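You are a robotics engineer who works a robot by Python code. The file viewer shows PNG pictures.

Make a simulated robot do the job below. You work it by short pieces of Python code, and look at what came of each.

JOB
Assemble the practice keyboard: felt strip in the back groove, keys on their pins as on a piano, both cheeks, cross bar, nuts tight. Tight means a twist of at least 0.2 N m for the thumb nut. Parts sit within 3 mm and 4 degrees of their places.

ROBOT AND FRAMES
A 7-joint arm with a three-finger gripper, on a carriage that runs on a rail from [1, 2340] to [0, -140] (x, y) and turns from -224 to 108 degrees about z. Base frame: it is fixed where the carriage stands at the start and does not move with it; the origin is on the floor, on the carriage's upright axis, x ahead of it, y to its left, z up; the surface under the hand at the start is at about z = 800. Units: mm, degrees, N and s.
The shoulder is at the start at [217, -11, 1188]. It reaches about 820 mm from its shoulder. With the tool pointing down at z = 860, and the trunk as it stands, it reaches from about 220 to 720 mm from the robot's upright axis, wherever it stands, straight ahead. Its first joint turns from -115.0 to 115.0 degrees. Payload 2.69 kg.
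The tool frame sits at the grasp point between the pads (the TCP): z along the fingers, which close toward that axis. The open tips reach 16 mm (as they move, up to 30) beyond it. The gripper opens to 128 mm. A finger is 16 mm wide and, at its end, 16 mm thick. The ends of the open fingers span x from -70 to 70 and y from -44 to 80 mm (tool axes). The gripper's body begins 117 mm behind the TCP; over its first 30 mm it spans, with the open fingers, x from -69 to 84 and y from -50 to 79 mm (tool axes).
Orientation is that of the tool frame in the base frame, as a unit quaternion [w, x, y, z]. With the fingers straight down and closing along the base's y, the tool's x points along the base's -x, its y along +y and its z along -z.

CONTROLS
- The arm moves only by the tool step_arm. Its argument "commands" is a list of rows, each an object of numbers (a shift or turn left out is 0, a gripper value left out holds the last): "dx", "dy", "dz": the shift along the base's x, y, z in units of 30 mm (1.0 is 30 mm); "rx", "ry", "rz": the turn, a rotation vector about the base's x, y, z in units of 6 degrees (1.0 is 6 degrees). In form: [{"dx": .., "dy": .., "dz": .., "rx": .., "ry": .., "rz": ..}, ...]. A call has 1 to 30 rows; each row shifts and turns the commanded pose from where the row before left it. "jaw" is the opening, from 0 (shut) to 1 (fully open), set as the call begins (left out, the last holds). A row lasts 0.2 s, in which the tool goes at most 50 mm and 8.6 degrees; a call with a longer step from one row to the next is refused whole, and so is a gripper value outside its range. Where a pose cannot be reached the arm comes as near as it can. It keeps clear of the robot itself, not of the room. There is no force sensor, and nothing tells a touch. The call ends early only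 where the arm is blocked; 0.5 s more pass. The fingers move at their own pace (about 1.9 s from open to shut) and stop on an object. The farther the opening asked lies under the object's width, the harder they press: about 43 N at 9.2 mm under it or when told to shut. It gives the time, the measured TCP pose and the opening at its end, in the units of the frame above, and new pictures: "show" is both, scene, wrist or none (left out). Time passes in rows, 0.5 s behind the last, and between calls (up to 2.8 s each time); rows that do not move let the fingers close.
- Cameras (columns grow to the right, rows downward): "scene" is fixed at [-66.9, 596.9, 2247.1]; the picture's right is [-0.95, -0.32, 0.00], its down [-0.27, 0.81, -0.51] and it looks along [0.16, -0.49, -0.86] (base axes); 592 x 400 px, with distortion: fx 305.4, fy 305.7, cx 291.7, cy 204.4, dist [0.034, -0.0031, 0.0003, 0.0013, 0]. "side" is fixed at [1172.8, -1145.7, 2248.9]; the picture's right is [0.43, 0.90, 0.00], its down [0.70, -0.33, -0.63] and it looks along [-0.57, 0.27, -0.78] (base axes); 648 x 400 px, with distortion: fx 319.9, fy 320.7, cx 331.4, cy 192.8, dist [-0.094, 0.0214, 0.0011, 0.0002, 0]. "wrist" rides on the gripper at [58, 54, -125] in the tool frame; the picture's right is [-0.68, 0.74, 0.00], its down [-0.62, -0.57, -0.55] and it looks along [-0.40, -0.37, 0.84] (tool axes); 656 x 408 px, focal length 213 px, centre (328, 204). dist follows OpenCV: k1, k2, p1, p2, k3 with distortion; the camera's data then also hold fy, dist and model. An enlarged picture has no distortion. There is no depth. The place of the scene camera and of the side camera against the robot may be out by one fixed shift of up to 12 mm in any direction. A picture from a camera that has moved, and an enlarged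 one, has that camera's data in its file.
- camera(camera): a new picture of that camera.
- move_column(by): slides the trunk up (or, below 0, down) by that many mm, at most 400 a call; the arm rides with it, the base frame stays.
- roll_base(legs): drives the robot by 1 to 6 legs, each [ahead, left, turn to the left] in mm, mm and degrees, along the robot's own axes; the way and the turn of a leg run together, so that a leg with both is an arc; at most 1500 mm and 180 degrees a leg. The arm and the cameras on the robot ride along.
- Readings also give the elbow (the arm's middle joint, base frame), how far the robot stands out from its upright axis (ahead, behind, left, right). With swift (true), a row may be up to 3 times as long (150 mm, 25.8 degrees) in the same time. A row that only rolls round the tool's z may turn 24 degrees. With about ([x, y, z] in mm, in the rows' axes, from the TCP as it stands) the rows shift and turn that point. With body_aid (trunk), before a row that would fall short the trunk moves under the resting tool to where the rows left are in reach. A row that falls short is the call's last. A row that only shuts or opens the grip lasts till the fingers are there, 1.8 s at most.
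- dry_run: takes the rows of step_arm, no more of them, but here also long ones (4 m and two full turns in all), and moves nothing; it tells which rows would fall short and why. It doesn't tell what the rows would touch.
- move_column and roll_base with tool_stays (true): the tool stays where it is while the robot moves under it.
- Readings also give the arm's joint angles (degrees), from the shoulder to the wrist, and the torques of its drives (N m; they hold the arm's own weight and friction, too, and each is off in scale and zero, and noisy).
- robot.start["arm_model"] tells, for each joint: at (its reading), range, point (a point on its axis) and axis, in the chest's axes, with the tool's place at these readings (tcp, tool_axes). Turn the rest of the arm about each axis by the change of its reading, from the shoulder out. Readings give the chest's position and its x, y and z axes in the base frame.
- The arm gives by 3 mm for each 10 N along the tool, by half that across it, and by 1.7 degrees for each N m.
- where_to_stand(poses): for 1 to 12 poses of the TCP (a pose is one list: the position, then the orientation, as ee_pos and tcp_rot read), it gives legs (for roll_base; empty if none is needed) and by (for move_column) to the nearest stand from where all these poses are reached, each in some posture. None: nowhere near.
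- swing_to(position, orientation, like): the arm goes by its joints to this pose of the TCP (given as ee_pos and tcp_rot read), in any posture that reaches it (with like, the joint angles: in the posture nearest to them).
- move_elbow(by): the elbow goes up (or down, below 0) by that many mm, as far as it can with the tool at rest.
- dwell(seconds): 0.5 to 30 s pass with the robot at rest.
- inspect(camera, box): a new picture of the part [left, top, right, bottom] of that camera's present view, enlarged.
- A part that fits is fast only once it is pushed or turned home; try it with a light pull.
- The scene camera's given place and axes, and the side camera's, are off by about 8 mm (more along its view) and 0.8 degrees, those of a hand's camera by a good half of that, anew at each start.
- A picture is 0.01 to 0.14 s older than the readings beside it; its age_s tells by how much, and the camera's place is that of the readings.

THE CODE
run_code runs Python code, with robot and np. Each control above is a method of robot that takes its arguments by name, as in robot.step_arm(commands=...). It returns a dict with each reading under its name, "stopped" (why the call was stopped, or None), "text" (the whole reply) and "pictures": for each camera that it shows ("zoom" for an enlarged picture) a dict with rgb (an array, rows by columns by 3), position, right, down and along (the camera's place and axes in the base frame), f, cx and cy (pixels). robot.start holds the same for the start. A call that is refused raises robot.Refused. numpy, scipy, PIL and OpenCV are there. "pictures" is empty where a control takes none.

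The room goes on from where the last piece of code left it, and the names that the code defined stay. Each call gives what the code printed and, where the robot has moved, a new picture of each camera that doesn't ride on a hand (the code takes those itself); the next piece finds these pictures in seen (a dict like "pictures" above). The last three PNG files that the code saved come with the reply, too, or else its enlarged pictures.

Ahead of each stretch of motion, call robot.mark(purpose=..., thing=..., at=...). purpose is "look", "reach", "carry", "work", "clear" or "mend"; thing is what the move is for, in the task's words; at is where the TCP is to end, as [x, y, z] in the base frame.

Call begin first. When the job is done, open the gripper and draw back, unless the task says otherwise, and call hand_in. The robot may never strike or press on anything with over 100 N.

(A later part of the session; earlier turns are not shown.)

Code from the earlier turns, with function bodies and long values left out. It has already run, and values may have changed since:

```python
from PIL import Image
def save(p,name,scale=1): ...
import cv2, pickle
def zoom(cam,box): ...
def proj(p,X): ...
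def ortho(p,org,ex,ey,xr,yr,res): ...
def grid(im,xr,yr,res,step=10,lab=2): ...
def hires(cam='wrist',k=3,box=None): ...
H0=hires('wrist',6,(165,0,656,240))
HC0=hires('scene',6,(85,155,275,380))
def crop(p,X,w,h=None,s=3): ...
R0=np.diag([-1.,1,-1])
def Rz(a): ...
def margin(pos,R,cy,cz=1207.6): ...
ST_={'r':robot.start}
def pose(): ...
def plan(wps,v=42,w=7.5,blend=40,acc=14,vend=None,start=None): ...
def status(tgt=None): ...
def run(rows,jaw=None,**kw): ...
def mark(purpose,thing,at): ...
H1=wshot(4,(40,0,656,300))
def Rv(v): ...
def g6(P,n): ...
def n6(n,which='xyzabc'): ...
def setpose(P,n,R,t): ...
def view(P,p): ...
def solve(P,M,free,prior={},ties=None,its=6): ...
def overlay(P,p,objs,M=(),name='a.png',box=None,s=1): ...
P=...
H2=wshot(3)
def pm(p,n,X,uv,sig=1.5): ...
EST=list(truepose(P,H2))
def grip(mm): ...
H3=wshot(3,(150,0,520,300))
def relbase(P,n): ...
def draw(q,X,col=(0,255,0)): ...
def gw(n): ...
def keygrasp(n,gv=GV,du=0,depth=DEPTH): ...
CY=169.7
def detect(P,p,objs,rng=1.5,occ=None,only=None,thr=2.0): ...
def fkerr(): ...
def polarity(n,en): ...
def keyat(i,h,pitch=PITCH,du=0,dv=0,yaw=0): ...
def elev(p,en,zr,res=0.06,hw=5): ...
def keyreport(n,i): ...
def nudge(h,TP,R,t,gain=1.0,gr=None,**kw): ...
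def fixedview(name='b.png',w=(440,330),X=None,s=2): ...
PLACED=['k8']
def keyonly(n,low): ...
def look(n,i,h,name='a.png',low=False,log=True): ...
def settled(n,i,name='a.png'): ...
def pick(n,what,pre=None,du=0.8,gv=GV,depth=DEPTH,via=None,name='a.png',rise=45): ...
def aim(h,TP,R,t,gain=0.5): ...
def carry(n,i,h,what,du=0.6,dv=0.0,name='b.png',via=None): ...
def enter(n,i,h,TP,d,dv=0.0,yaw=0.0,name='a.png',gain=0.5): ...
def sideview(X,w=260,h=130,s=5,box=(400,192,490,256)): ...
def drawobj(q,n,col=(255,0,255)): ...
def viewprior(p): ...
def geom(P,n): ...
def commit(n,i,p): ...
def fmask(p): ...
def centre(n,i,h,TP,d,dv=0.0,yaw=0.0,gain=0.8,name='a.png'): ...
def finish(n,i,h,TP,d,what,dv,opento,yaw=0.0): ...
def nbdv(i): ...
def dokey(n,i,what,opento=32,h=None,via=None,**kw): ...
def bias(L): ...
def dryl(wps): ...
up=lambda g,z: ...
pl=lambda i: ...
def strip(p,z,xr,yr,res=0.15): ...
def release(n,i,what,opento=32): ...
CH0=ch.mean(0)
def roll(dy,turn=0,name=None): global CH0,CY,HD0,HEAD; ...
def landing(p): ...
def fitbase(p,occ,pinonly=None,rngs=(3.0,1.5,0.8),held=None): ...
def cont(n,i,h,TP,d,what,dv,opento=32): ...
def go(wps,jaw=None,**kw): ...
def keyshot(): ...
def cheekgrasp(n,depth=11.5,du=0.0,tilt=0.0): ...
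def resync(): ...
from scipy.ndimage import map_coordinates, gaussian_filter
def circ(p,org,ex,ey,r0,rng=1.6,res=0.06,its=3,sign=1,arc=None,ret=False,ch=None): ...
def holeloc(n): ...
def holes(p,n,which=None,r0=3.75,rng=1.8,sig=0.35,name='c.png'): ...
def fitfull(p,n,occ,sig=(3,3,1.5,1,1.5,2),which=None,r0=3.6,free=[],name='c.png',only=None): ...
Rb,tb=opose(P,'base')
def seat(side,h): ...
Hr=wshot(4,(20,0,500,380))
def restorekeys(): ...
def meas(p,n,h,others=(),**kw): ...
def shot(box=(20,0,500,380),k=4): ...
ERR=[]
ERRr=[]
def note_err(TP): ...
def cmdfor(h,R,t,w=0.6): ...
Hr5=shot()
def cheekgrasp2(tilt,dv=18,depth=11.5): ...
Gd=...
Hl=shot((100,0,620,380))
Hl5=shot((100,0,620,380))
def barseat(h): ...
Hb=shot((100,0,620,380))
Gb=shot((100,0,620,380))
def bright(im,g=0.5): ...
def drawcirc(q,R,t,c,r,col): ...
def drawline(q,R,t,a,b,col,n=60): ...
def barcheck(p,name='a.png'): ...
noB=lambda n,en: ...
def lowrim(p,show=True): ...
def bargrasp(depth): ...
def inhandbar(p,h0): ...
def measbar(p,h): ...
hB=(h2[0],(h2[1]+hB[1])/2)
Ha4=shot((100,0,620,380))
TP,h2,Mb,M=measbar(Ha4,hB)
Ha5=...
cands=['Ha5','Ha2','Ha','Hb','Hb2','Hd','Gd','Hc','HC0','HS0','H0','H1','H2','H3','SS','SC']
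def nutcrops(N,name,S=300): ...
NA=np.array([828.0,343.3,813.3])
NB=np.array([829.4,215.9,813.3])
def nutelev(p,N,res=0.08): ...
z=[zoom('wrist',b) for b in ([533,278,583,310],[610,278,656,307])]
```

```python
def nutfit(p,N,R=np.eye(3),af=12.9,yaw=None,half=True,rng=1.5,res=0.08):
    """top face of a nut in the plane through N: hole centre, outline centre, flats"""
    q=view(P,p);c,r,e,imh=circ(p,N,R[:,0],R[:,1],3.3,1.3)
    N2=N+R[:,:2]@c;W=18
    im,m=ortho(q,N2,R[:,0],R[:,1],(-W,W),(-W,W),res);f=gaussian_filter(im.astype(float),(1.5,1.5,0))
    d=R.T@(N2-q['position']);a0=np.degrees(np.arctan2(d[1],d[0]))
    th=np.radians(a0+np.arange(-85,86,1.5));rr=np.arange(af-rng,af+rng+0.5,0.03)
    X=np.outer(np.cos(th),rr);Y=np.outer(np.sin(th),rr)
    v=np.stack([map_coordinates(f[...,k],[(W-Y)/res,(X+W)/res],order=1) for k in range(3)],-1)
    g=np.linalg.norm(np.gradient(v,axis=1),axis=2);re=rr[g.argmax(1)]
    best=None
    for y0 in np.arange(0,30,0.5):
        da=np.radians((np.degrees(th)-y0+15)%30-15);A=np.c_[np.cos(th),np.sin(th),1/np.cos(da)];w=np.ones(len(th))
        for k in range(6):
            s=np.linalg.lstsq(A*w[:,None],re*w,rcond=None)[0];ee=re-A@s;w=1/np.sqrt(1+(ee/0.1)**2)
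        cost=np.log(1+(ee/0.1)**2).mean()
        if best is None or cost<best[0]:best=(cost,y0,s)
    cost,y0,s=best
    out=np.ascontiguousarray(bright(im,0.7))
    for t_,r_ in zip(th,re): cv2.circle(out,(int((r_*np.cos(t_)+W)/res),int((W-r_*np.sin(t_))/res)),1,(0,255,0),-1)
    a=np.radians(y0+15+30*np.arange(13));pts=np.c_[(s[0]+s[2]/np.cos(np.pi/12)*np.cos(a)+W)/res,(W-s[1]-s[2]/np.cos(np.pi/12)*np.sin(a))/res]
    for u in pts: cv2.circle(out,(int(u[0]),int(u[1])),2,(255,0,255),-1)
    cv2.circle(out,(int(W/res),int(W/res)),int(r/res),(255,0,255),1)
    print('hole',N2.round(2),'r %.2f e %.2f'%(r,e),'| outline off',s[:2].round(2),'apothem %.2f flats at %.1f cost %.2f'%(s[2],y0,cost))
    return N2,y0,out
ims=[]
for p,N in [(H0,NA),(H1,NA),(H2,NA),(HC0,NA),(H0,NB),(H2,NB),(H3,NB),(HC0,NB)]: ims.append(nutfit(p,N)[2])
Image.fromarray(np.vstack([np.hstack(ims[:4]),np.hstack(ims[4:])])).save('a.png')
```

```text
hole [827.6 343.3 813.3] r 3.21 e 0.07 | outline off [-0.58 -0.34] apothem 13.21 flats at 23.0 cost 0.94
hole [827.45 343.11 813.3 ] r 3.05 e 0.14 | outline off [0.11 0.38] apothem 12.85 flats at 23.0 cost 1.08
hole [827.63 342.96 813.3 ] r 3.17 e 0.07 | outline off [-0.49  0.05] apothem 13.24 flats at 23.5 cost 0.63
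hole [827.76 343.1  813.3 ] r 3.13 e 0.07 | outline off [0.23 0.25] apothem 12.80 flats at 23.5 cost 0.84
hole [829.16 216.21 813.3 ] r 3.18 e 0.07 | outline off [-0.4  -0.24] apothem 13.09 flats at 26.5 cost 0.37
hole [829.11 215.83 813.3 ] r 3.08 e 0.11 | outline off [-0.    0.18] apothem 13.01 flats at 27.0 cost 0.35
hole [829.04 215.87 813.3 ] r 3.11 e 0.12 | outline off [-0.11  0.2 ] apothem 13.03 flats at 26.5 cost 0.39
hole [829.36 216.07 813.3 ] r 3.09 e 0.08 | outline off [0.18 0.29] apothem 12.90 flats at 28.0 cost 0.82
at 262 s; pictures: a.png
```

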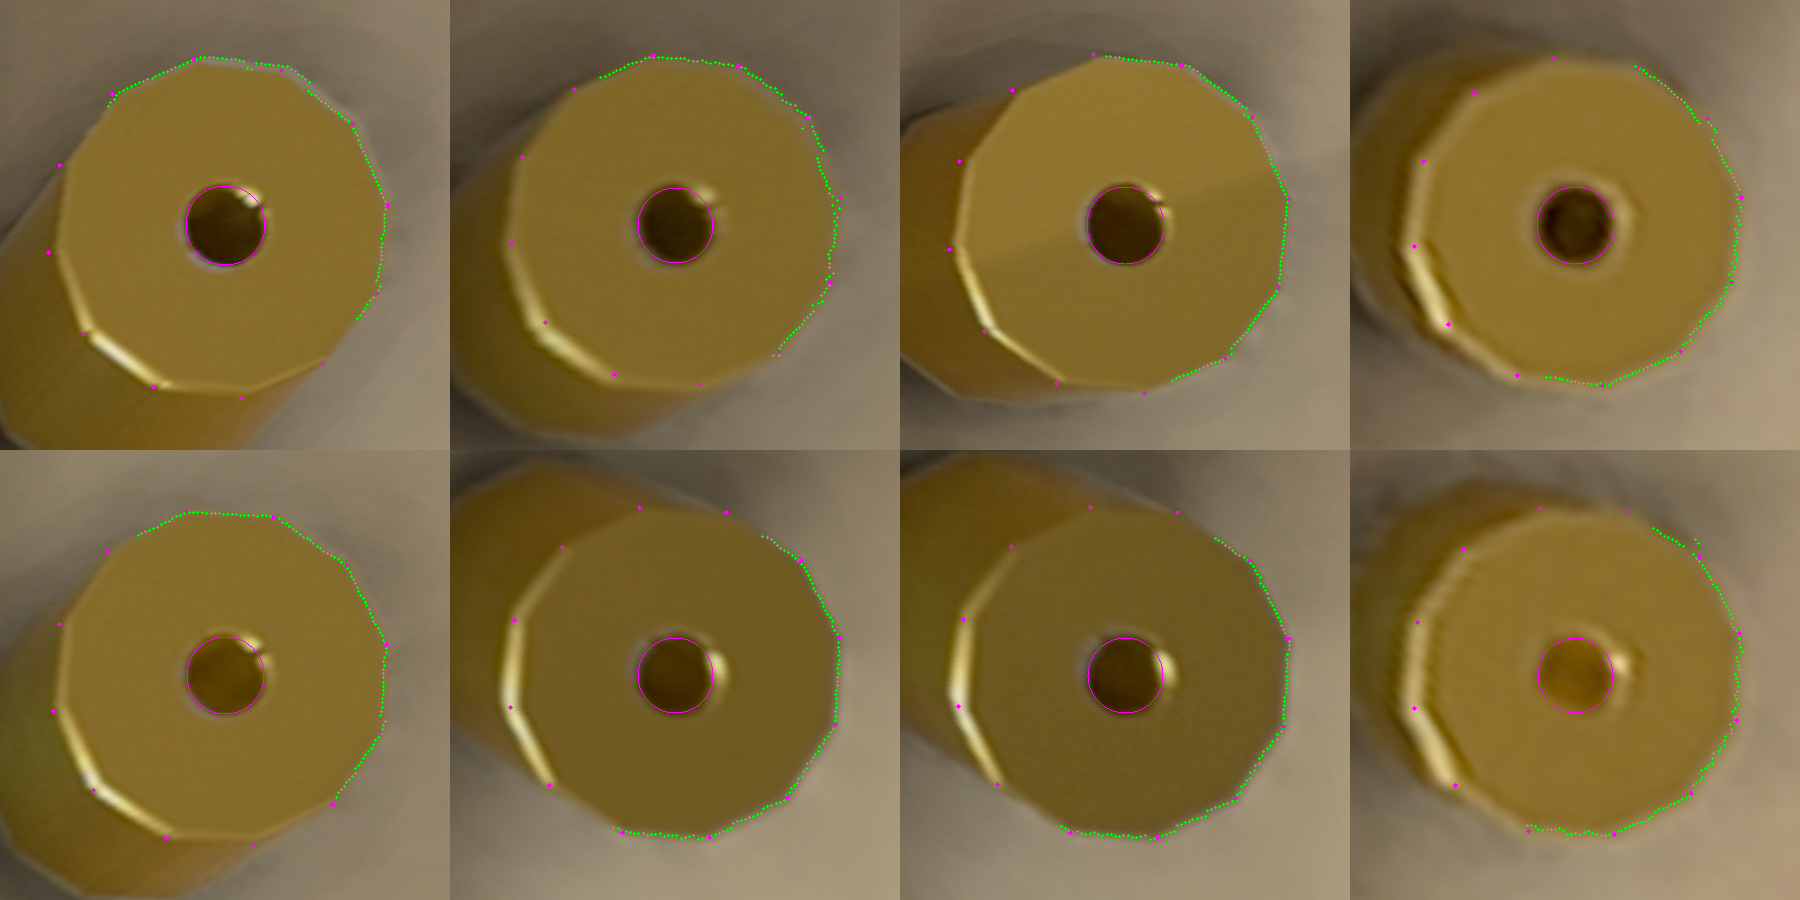

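```python
NA=np.array([827.7,343.2,813.3]);NB=np.array([829.2,216.1,813.3]);YA,YB=-6.7,-3.2
def pinch(N,yaw,th,below=3.6):
    T=Rz(yaw)@Rv([0,-th,0]);R=T@Rz(30)@R0
    A=N-[0,0,below]+T@[12.05,0,0]
    return A-22*R[:,2],R
def tri3(N,ps,depth=11.5): return N+[0,0,30-depth],Rz(ps)@R0
for th in (22,24,25,26,28):
    g=pinch(NB,YB,th);print(th,g[0].round(1),round(margin(g[0],g[1],CY,cz=CH0[2]+4.8),1),round(margin(g[0]+[0,0,30],g[1],CY),1))
TH=26
g=pinch(NB,YB,TH);ND=np.array([700,160,P['tz']+14])
u1=(EST[0]+[0,0,50],EST[1]);hv=(g[0]+[-6,0,26],g[1]);hv0=(g[0]+[-30,-30,75],g[1])
sd=pinch(ND,YB,TH);t3=tri3(ND,30+YB)
SL=tb+Rb@[-P['su'],P['sv'],74];SR=tb+Rb@[P['su'],P['sv'],74];print(SL,SR)
dryl([u1,hv0,hv,g,(g[0]+[-5,0,35],g[1]),sd,t3,(t3[0]+[0,0,90],t3[1]),tri3(SL+[0,0,18],97),tri3(SL+[0,0,14],-60),tri3(SL+[0,0,14],-220)])
```

```text
22 [832.1 215.9 834.6] 1.6 7.4
24 [831.3 216.  834.7] 10.6 16.6
25 [830.8 216.  834.7] 15.0 21.1
26 [830.4 216.  834.8] 19.3 25.6
28 [829.5 216.1 834.8] 27.8 34.4
[ 475.36179669 -156.8458922   888.82330056] [ 681.10958491 -221.03465833  888.82330056]
every row is in reach
at 262 s; pictures: scene, side
```

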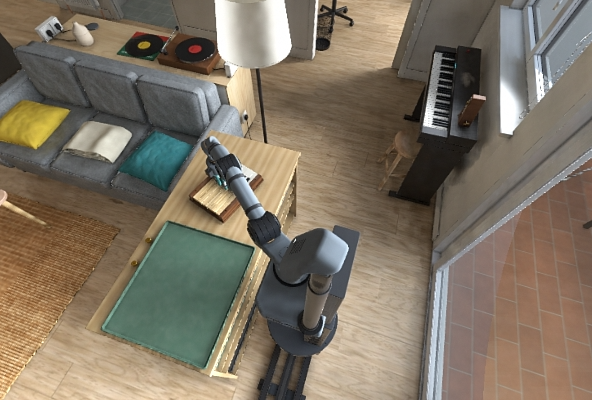

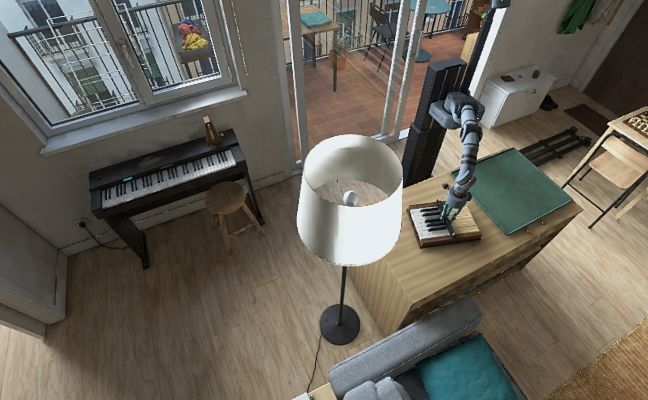

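```python
mark('reach','thumb nut',g[0])
go([u1,hv0,hv],blend=25,vend=8,jaw=45/128.1)
Hn=shot((164,60,492,340))
N2,y2,im=nutfit(Hn,NB);TP=landing(Hn)
def drawfingers(q,TP,gw,col=(255,255,0)):
    r=gw/2+8
    for az in (90,-30,210):
        c=TP[0]+TP[1]@[r*np.cos(np.radians(az)),r*np.sin(np.radians(az)),22]
        d=c-q['position'];d/=np.linalg.norm(d);e1=np.cross(d,[0,0,1.]);e1/=np.linalg.norm(e1);e2=np.cross(d,e1)
        drawcirc(q,np.stack([e1,e2,d],1),c,[0,0,0],8,col)
q=dict(view(P,Hn));q['rgb']=q['rgb'].copy();drawfingers(q,TP,ST_['r']['grip_width']);save(q,'a.png')
Image.fromarray(im).save('b.png')
```

```text
17 rows t 265.6 pos [823.1 217.3 860.4] psi 29.63 tilt [ 0.4338 -0.0284] grip 45.1 q [-12.1, 14.4, 75.8, 54.6, -7.8, 27.6, -36.1] tq [0.53, 1.65, -16.7, -5.19, -0.03, -0.78, 0.05] stopped None err [-1.28  1.27 -0.36] [-0.28  0.25  0.06]
hole [828.04 216.73 813.3 ] r 3.24 e 0.06 | outline off [-0.04 -0.05] apothem 12.98 flats at 26.5 cost 0.82
true-cmd [-3.07  2.8  -1.01] [-0.22  0.31 -0.06] | fk-cmd [-2.26 -1.28  2.26] [-0.2   0.25  0.09]
at 266 s; pictures: scene, side, a.png, b.png
```

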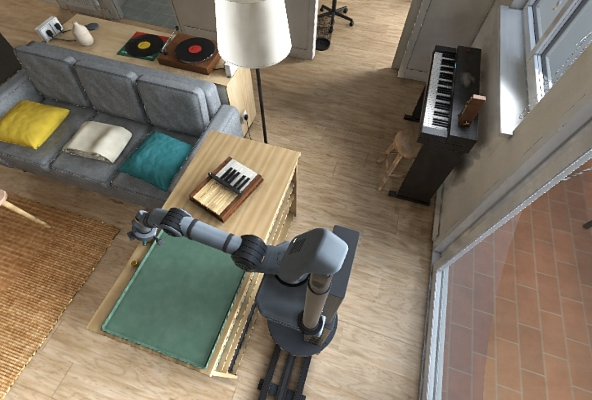

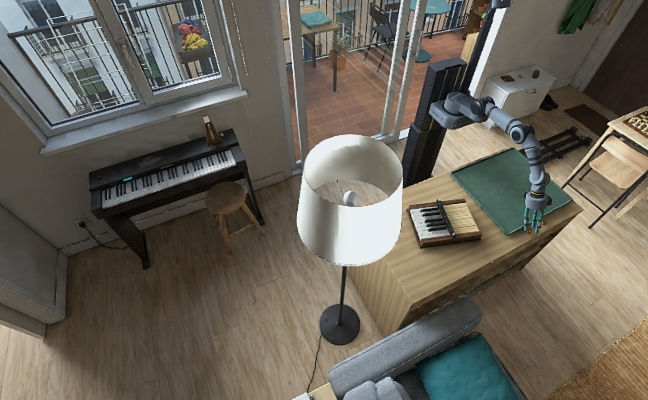

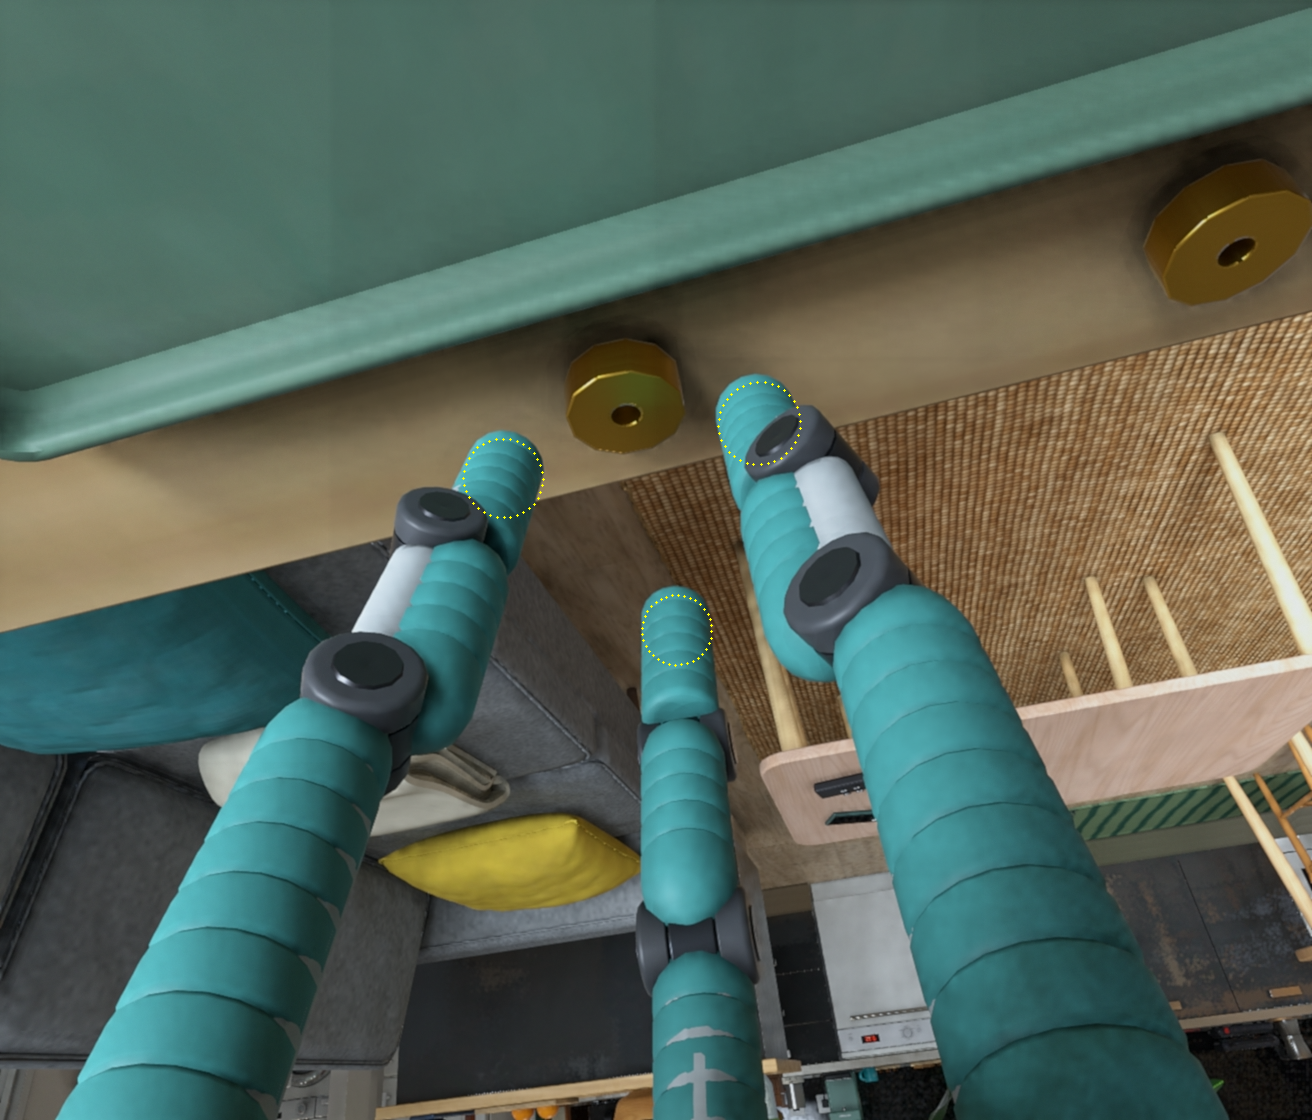

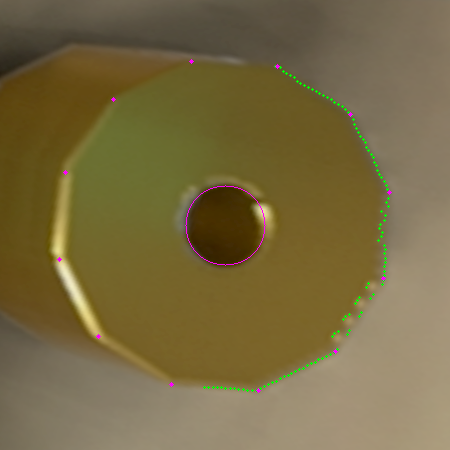

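```python
def nutview(p,Ns):
    M=[]
    for N in Ns:
        c,r,e,im=circ(p,N,np.array([1.,0,0]),np.array([0,1.,0]),3.2,1.6 ,its=5);print('  hole',c.round(2),round(r,2),round(e,2))
        if abs(r-3.2)>0.4 or e>0.2: continue
        M.append(pm(p,'base',Rb.T@(N-tb),proj(view(P,p),N+[*c,0])[0],0.8))
    r,sd=solve(P,M,n6(p['id']),viewprior(p));print(' view',g6(P,p['id']).round(2),np.round(r,1))
    return landing(p)
TP=nutview(Hn,[NB,NA]);ERR.clear();ERRr.clear();note_err(TP)
ERR.insert(0,np.array([-1.7,2.2,0.0]));ERRr.insert(0,np.zeros(3))
g=pinch(NB,YB,TH,below=3.3);e=np.mean(ERR,0);print(e)
go([(g[0]-e,g[1])],v=12,acc=7,vend=4)
Hn2=shot((164,60,560,340));TP=nutview(Hn2,[NB,NA]);note_err(TP);print('vs wanted',(TP[0]-g[0]).round(2))
q=dict(view(P,Hn2));q['rgb']=q['rgb'].copy();drawfingers(q,TP,ST_['r']['grip_width']);save(q,'a.png')
```

```text
hole [-1.16  0.63] 3.24 0.06
  hole [-1.19  0.61] 3.27 0.03
 view [ 1.1  -0.66  0.09 -0.01 -0.05  0.07] [ 0.1 -0.3 -0.3  0.6]
true-cmd [-1.97  2.14 -0.92] [-0.22  0.26  0.01] | fk-cmd [-2.26 -1.28  2.26] [-0.2   0.25  0.09]
[-1.83419465  2.16952894 -0.46111675]
5 rows t 266.8 pos [828.9 215.6 836.7] psi 29.65 tilt [ 0.4369 -0.0256] grip 45.1 q [-9.9, 11.9, 81.7, 46.9, -8.2, 29.5, -36.4] tq [1.33, 1.21, -15.3, -4.92, -0.06, -0.67, -0.04] stopped None err [-3.32  1.74  1.18] [-0.12  0.06  0.1 ]
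  hole [ 0.22 -0.63] 3.27 0.04
  hole [0.33 0.73] 3.33 0.03
 view [ 0.85  0.29 -0.9  -0.05 -0.07 -0.02] [ 0.8 -0.1 -0.5 -0. ]
true-cmd [-2.88  1.8   1.37] [-0.08  0.09  0.09] | fk-cmd [-2.09 -2.04  4.52] [-0.06  0.07  0.14]
vs wanted [-1.04 -0.37  1.84]
at 267 s; pictures: scene, side, a.png
```

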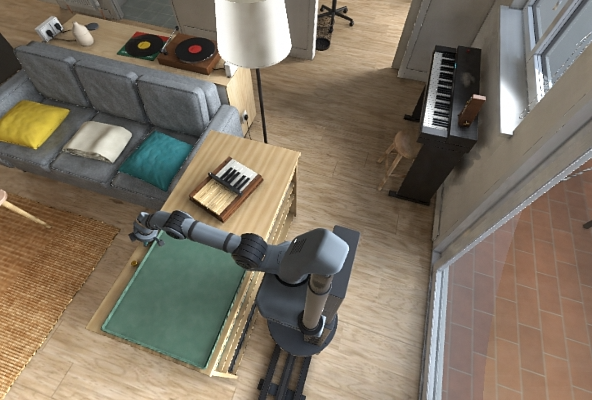

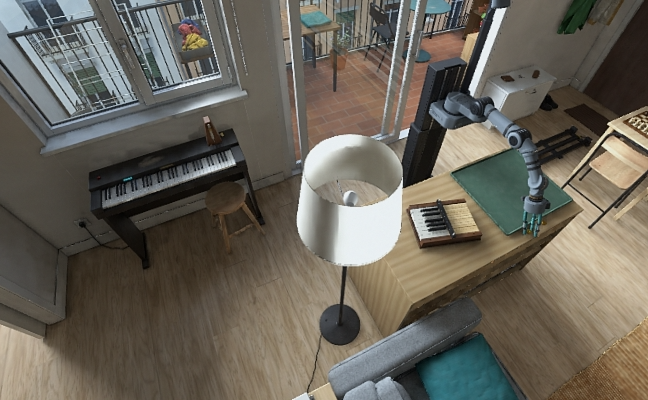

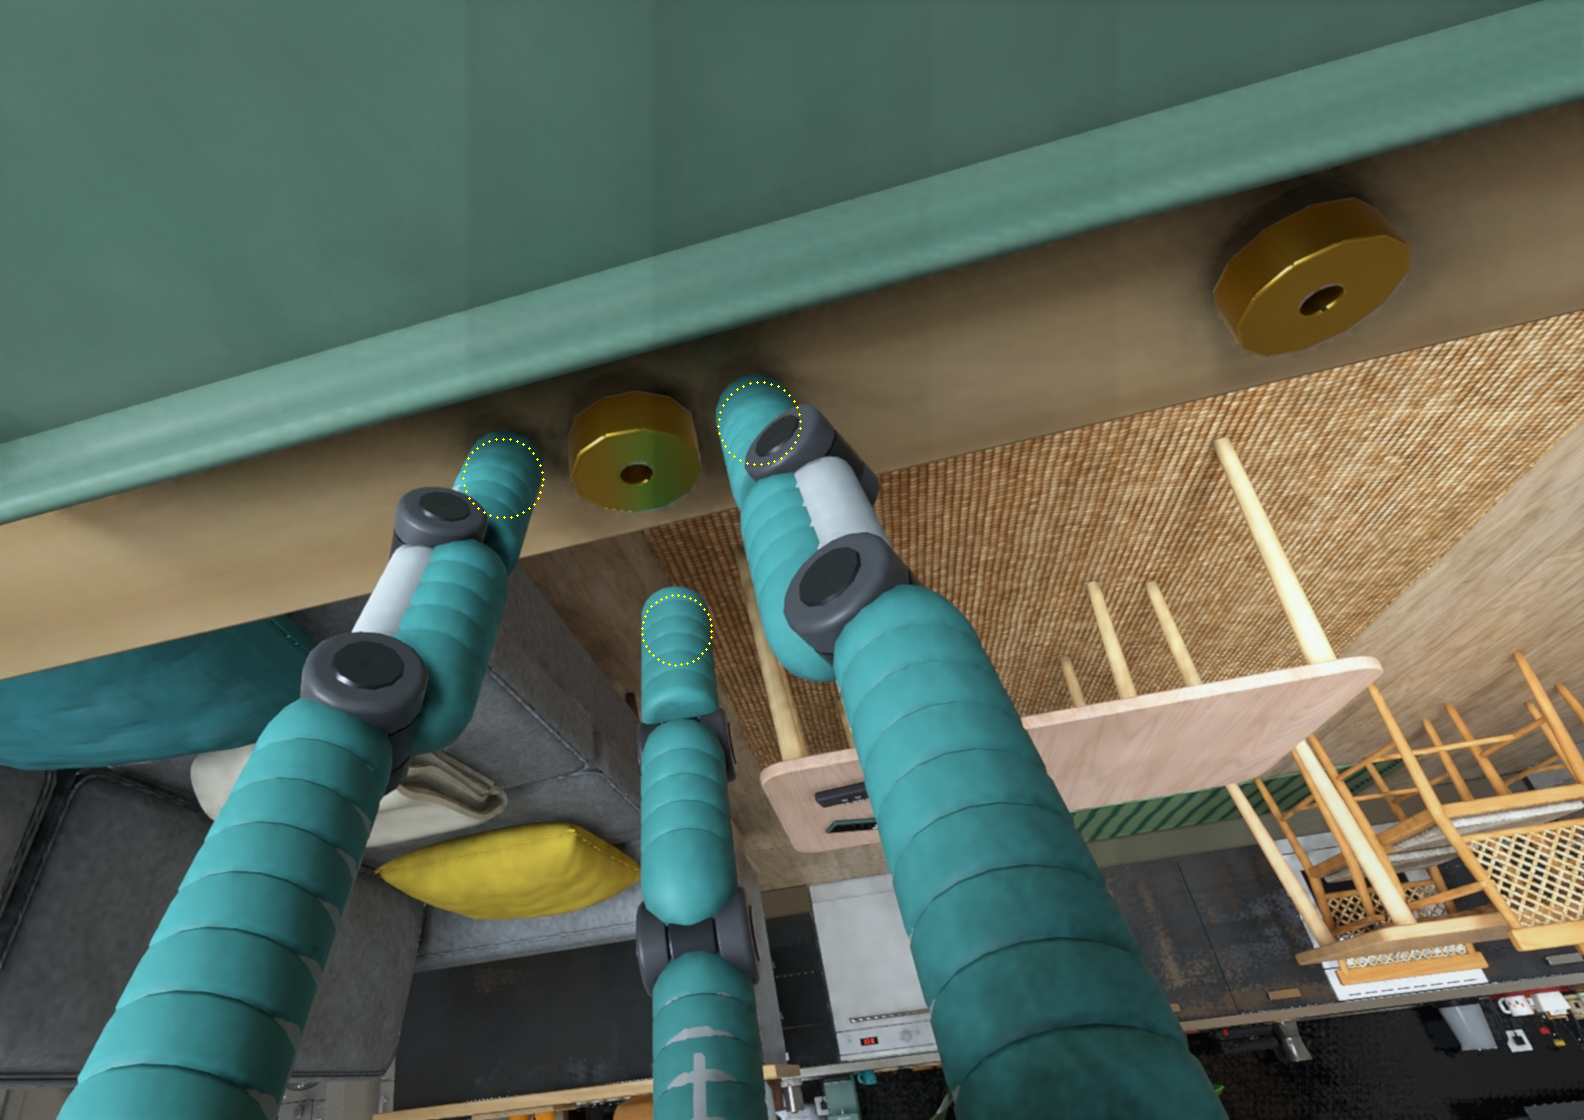

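```python
go([(EST[0]+[0.7,0.2,-1.6],EST[1])],v=4,acc=4)
grip(25)
Gn=shot((164,60,560,340));TP=nutview(Gn,[NA])
N2,y2,im=nutfit(Gn,NB);print('in hand',(TP[1].T@(N2-TP[0])).round(2),'wanted',(g[1].T@(NB-g[0])).round(2))
q=dict(view(P,Gn));q['rgb']=q['rgb'].copy();drawfingers(q,TP,ST_['r']['grip_width']);save(crop(q,NB,500,400,2),'a.png')
Image.fromarray(im).save('b.png')
```

```text
1 rows t 267.2 pos [828.9 215.7 836.6] psi 29.78 tilt [ 0.4368 -0.0232] grip 45.1 q [-9.7, 11.6, 82.1, 46.3, -8.3, 29.9, -36.6] tq [0.42, 0.76, -14.35, -4.15, -0.03, -0.4, 0.1] stopped None err [-4.02  1.64  2.68] [-0.05  0.06  0.26]
t 268.1 pos [829.3 215.4 834.9] psi 29.57 tilt [ 0.4326 -0.0228] grip 32.4 q [-9.5, 11.4, 82.4, 45.7, -8.3, 30.2, -36.6] tq [0.24, 2.05, -14.36, -3.78, -0.01, -0.46, -0.05] stopped None err [-3.62  1.34  0.98] [0.04 0.33 0.14]
  hole [0.87 1.77] 3.34 0.03
 view [ 0.22 -0.91 -0.59 -0.11 -0.03  0.02] [-0.3 -0.1]
true-cmd [-2.76  1.72  1.28] [0.04 0.23 0.13] | fk-cmd [-1.92 -2.13  4.15] [-0.01  0.17  0.19]
hole [830.96 215.37 813.3 ] r 3.26 e 0.03 | outline off [-1.07  0.34] apothem 13.55 flats at 2.0 cost 1.82
in hand [ 7.8   4.06 20.08] wanted [ 9.18  5.3  19.03]
at 268 s; pictures: scene, side, a.png, b.png
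```

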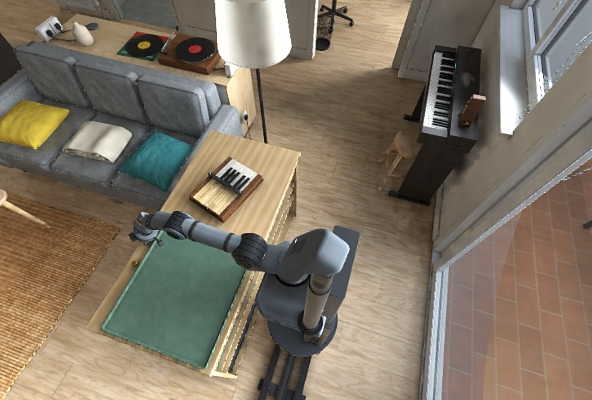

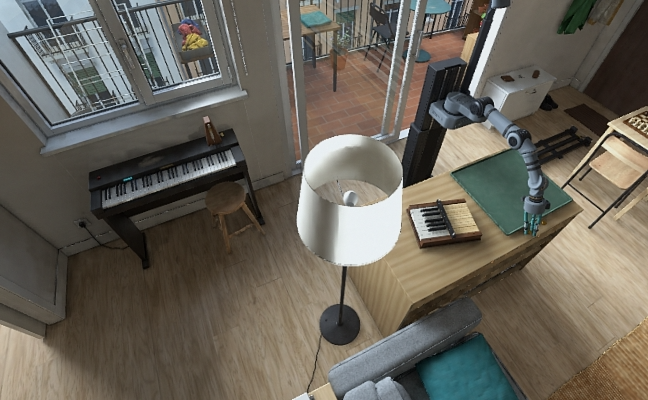

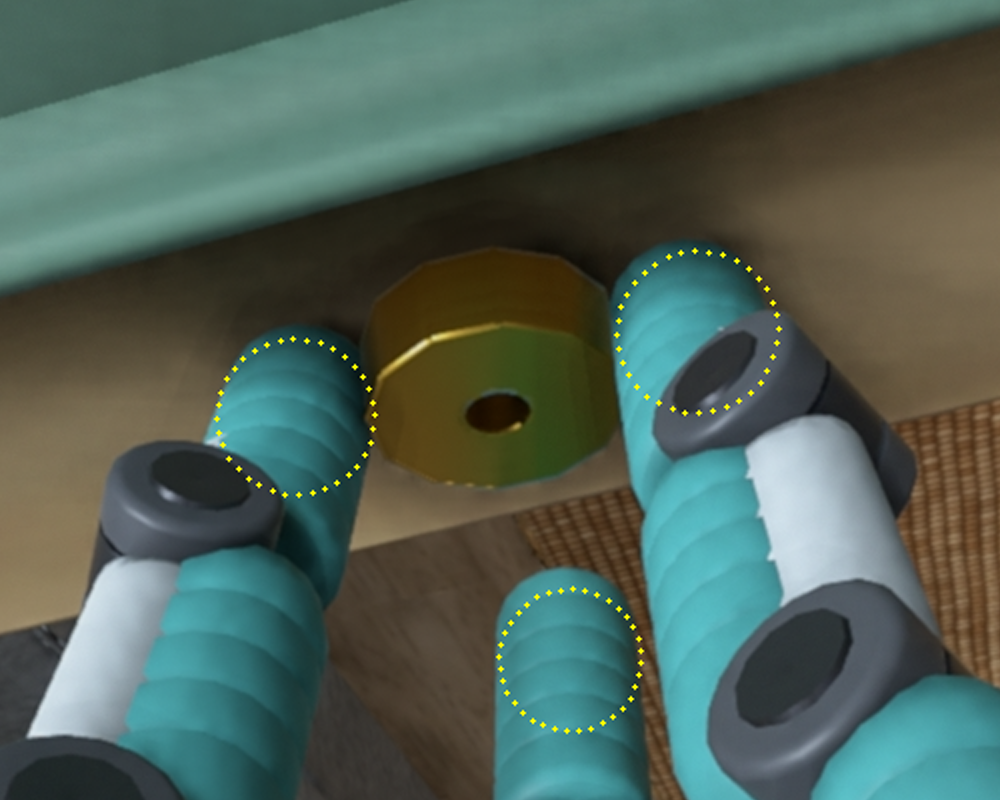

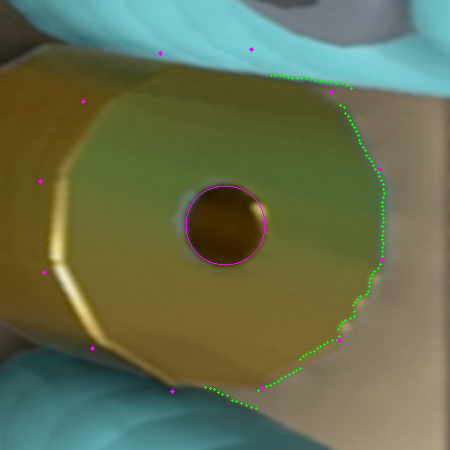

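```python
hN=TP[1].T@(N2-TP[0]);eb=np.array([-2.0,2.0,-0.2])
ND=np.array([705,165,P['tz']+13.9]);Rp=EST[1]
sd=(ND-Rp@hN-eb+[0,0,0.5],Rp)
mark('carry','thumb nut',sd[0])
go([(EST[0]+[-3,0,42],Rp),(sd[0]+[6,2,26],Rp),sd],blend=18,v=32,acc=10,vend=4)
Gn2=shot((164,60,492,340));TP=landing(Gn2);Nh=TP[0]+TP[1]@hN;print(Nh.round(2),'height above floor',round(Nh[2]-ND[2],2))
N2,y2,im=nutfit(Gn2,Nh)
q=dict(view(P,Gn2));save(crop(q,Nh,500,400,2),'a.png')
Image.fromarray(im).save('b.png')
```

```text
12 rows t 270.8 pos [701.4 165.5 845.6] psi 29.57 tilt [ 0.4326 -0.0228] grip 32.4 q [22.2, -24.9, 61.2, 100.2, 20.2, -8.5, -41.0] tq [0.75, 1.05, -14.31, -3.37, -0.14, -0.63, 0.05] stopped None err [-4.71  2.07  1.26] [0.04 0.33 0.14]
true-cmd [-3.96  1.96  2.98] [-0.01  0.23  0.02] | fk-cmd [-3.93 -1.47  4.3 ] [0.04 0.3  0.08]
[702.96 164.96 825.43] height above floor 3.68
hole [702.98 164.96 825.43] r 3.23 e 0.06 | outline off [-0.79  0.11] apothem 13.20 flats at 28.0 cost 1.72
at 271 s; pictures: scene, side, a.png, b.png
```

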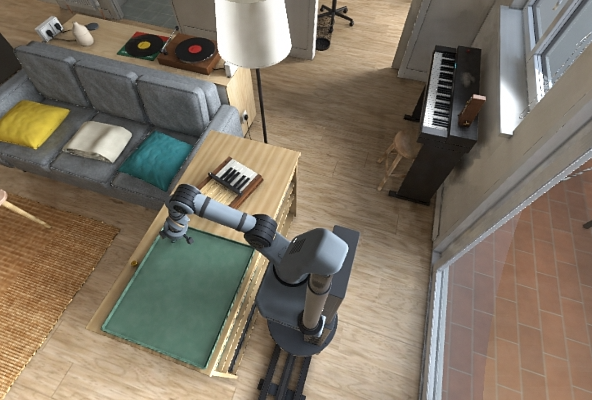

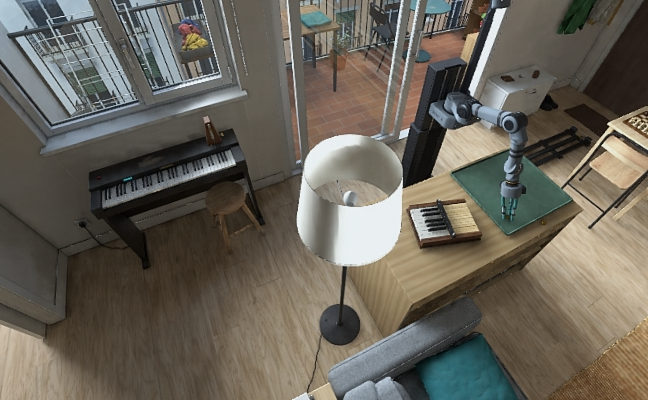

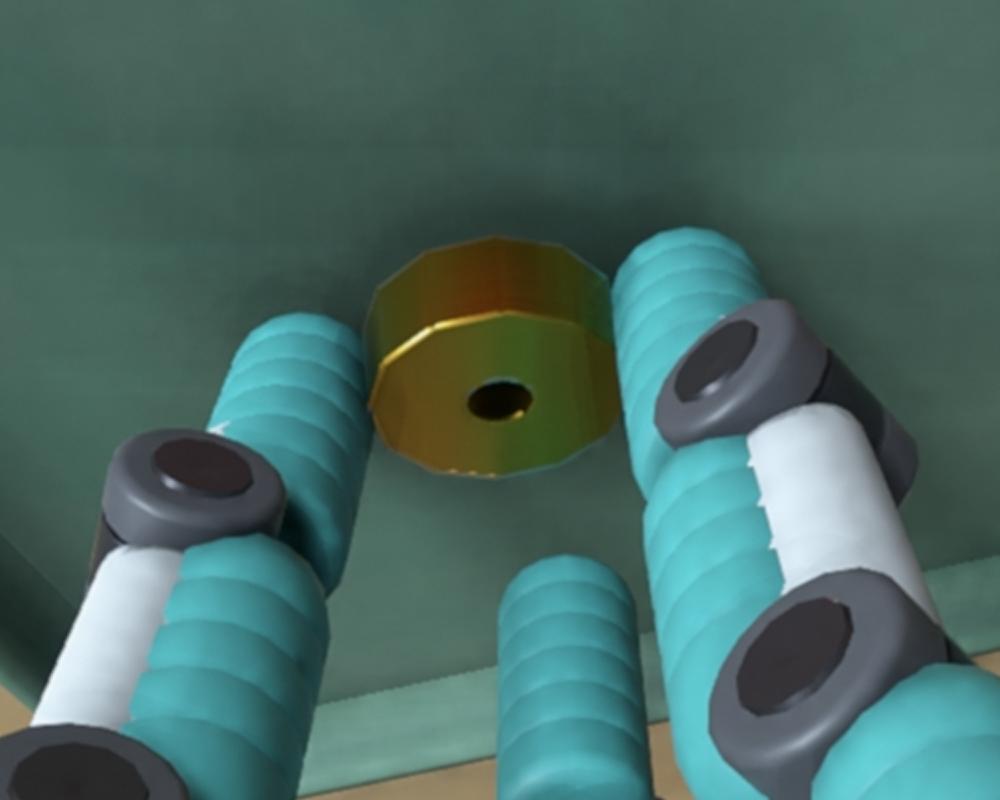

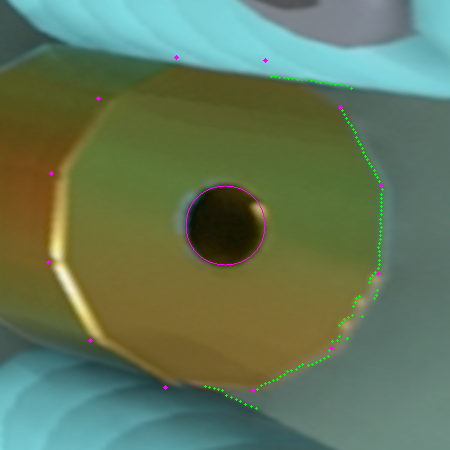

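```python
ND=np.array([702.6,165.0,P['tz']+13.9])
t3=tri3(ND,30+YB+0.5,depth=10.5);eb=np.array([-2.2,2.0,0.3])
t3c=(t3[0]-eb,t3[1]);dryl([t3c])
def go2(wps,jaw,wait=1,**kw):
    rows=[{}]*wait+plan(wps,start=tuple(EST),**kw);r=run(rows,jaw/128.1)
    EST[:]=[np.array(wps[-1][0],float),wps[-1][1]]
    print(len(rows),'rows',end=' ');status(wps[-1])
    if r['stopped'] or np.linalg.norm(pose()[0]-EST[0])>7: raise RuntimeError('off target')
mark('reach','thumb nut',t3[0])
go2([t3c],44,wait=2,v=30,w=5.5,acc=10,vend=8)
Gn3=shot((164,60,492,340));TP=landing(Gn3)
N2,y2,im=nutfit(Gn3,ND);print('nut rel. axis',(N2-TP[0]).round(2))
q=dict(view(P,Gn3));q['rgb']=q['rgb'].copy();drawfingers(q,TP,ST_['r']['grip_width']);save(crop(q,ND,500,400,2),'a.png')
Image.fromarray(im).save('b.png')
```

```text
every row is in reach
10 rows t 273.9 pos [699.2 164.5 840.4] psi 27.29 tilt [-0.0063  0.0005] grip 43.9 q [-0.1, 5.8, 74.8, 54.7, -15.8, 59.5, -49.6] tq [0.36, 1.54, -16.37, -4.05, 0.07, -0.02, -0.02] stopped None err [-5.6   1.5  -0.55] [ 0.03  0.36 -0.01]
true-cmd [-3.51  0.87 -0.78] [ 0.15  0.44 -0.05] | fk-cmd [-3.85 -1.55  2.39] [0.16 0.38 0.04]
hole [703.01 164.79 821.75] r 3.27 e 0.03 | outline off [0.03 0.04] apothem 13.13 flats at 27.0 cost 0.31
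nut rel. axis [  1.72   0.93 -18.42]
at 274 s; pictures: scene, side, a.png, b.png
```

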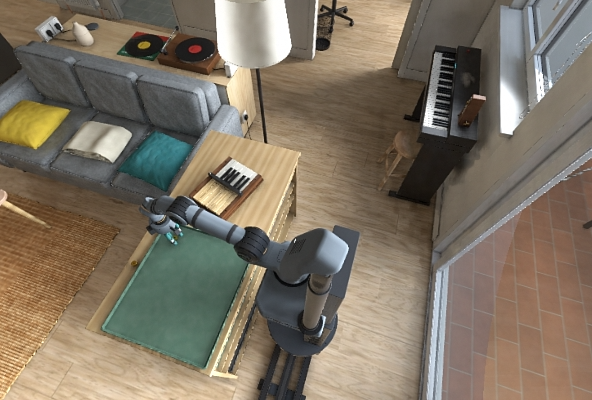

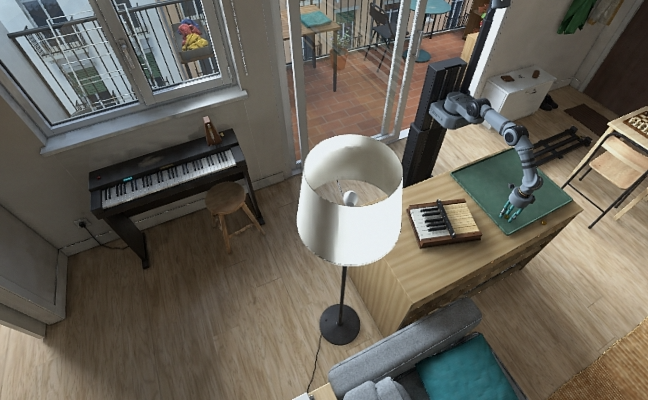

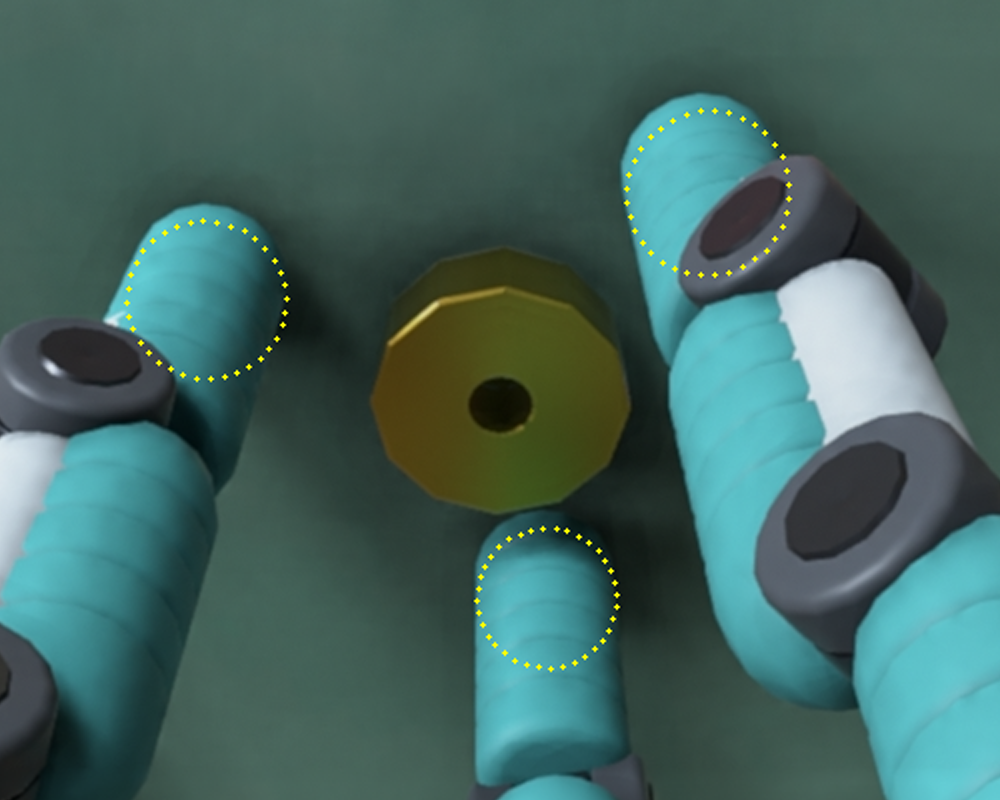

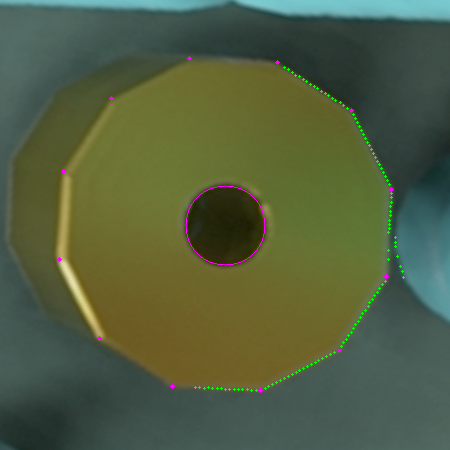

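```python
grip(19)
Gn4=shot((246,120,410,280));TP=landing(Gn4)
N0=TP[0]+TP[1]@[0,0,18.4]
N2,y2,im=nutfit(Gn4,N0);print('in hand',(TP[1].T@(N2-TP[0])).round(2))
q=dict(view(P,Gn4));q['rgb']=q['rgb'].copy();save(crop(q,N0,400,320,3),'a.png')
Image.fromarray(im).save('b.png')
```

```text
t 274.8 pos [700.7 164.2 841.7] psi 27.29 tilt [-0.0063  0.0005] grip 26.2 q [-0.1, 5.8, 74.7, 54.7, -15.8, 59.6, -49.7] tq [0.24, 1.46, -16.04, -4.18, -0.03, 0.07, 0.01] stopped None err [-4.1   1.2   0.75] [ 0.03  0.36 -0.01]
true-cmd [-4.5   2.74  0.84] [ 0.09  0.44 -0.04] | fk-cmd [-3.62 -1.46  3.24] [0.18 0.36 0.09]
hole [699.63 165.58 823.39] r 3.28 e 0.00 | outline off [ 0.65 -0.77] apothem 12.11 flats at 27.0 cost 1.19
in hand [ 0.55  0.06 18.4 ]
at 275 s; pictures: scene, side, a.png, b.png
```

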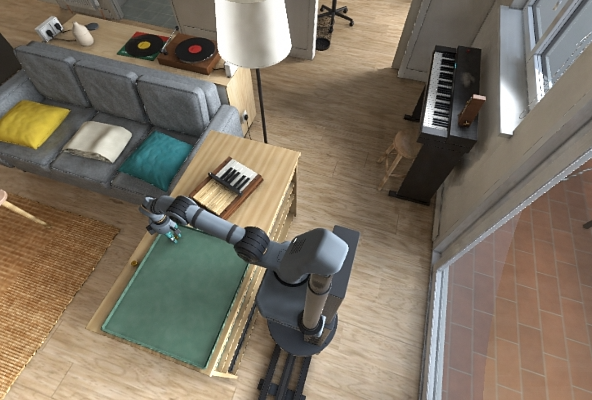

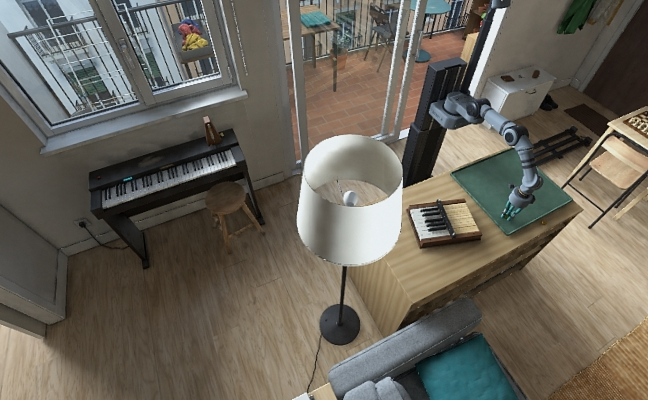

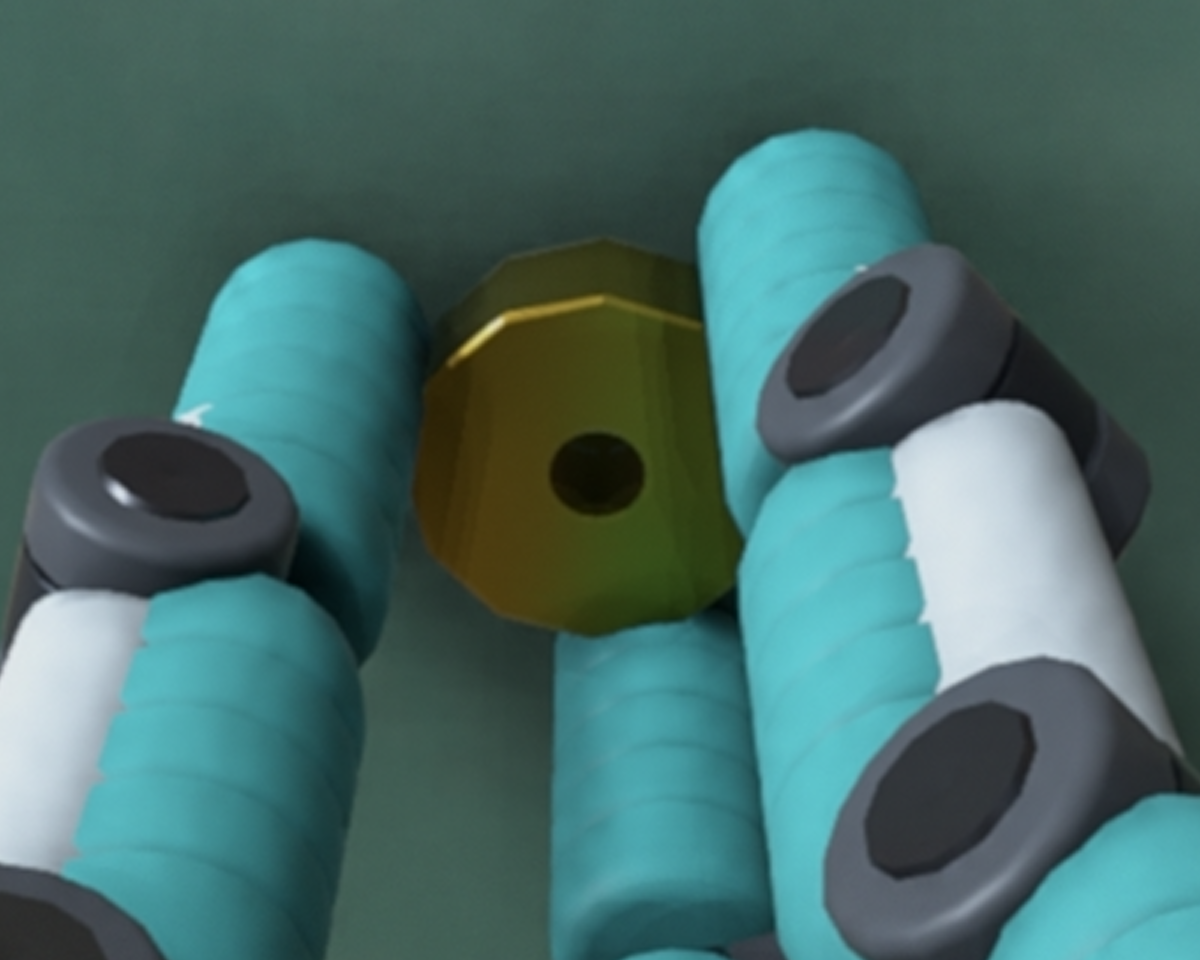

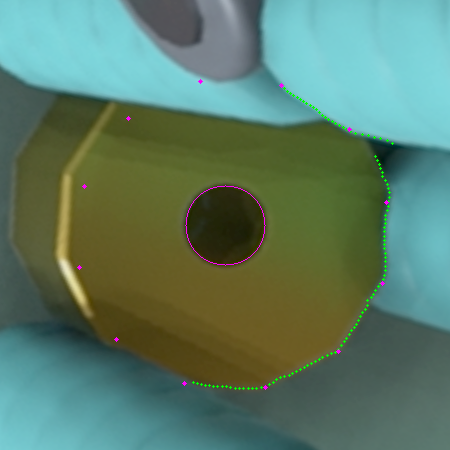

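```python
def studelev(p,S,res=0.03):
    q=view(P,p);d=S-q['position'];lat=np.cross(d,[0,0,1.]);lat/=np.linalg.norm(lat)
    im,m=ortho(q,S*[1,1,0]+[0,0,tb[2]],lat,[0,0,1.],(-5,5),(52,79),res);el=np.degrees(np.arctan2(-d[2],np.hypot(*d[:2])))
    im=grid(np.ascontiguousarray(bright(im,0.7)),(-5,5),(52,79),res,2,1);cv2.putText(im,'el %.0f'%el,(220,880),0,0.6,(255,255,255),1);return im
Image.fromarray(np.hstack([studelev(Hl5,SR),studelev(Hl5,SL),studelev(Hr,SL),studelev(Hr5,SR),studelev(Hl,SR)])).save('a.png')
hT=np.array([0.2,-0.2,19.2])
def nutpose(S,zb,ps):
    """TCP pose for the held nut with its underside zb above the stud's top"""
    R=Rz(ps)@R0;return S+[0,0,zb]-R@(hT+[0,0,13.9]),R
tg=nutpose(SL,3,90);print(tg[0])
dryl([(EST[0]+[-10,-10,60],EST[1]),(tg[0]+[4,6,22],tg[1]),tg])
```

```text
[ 475.16179669 -156.6458922   924.92330056]
every row is in reach
at 275 s; pictures: scene, side, a.png
```

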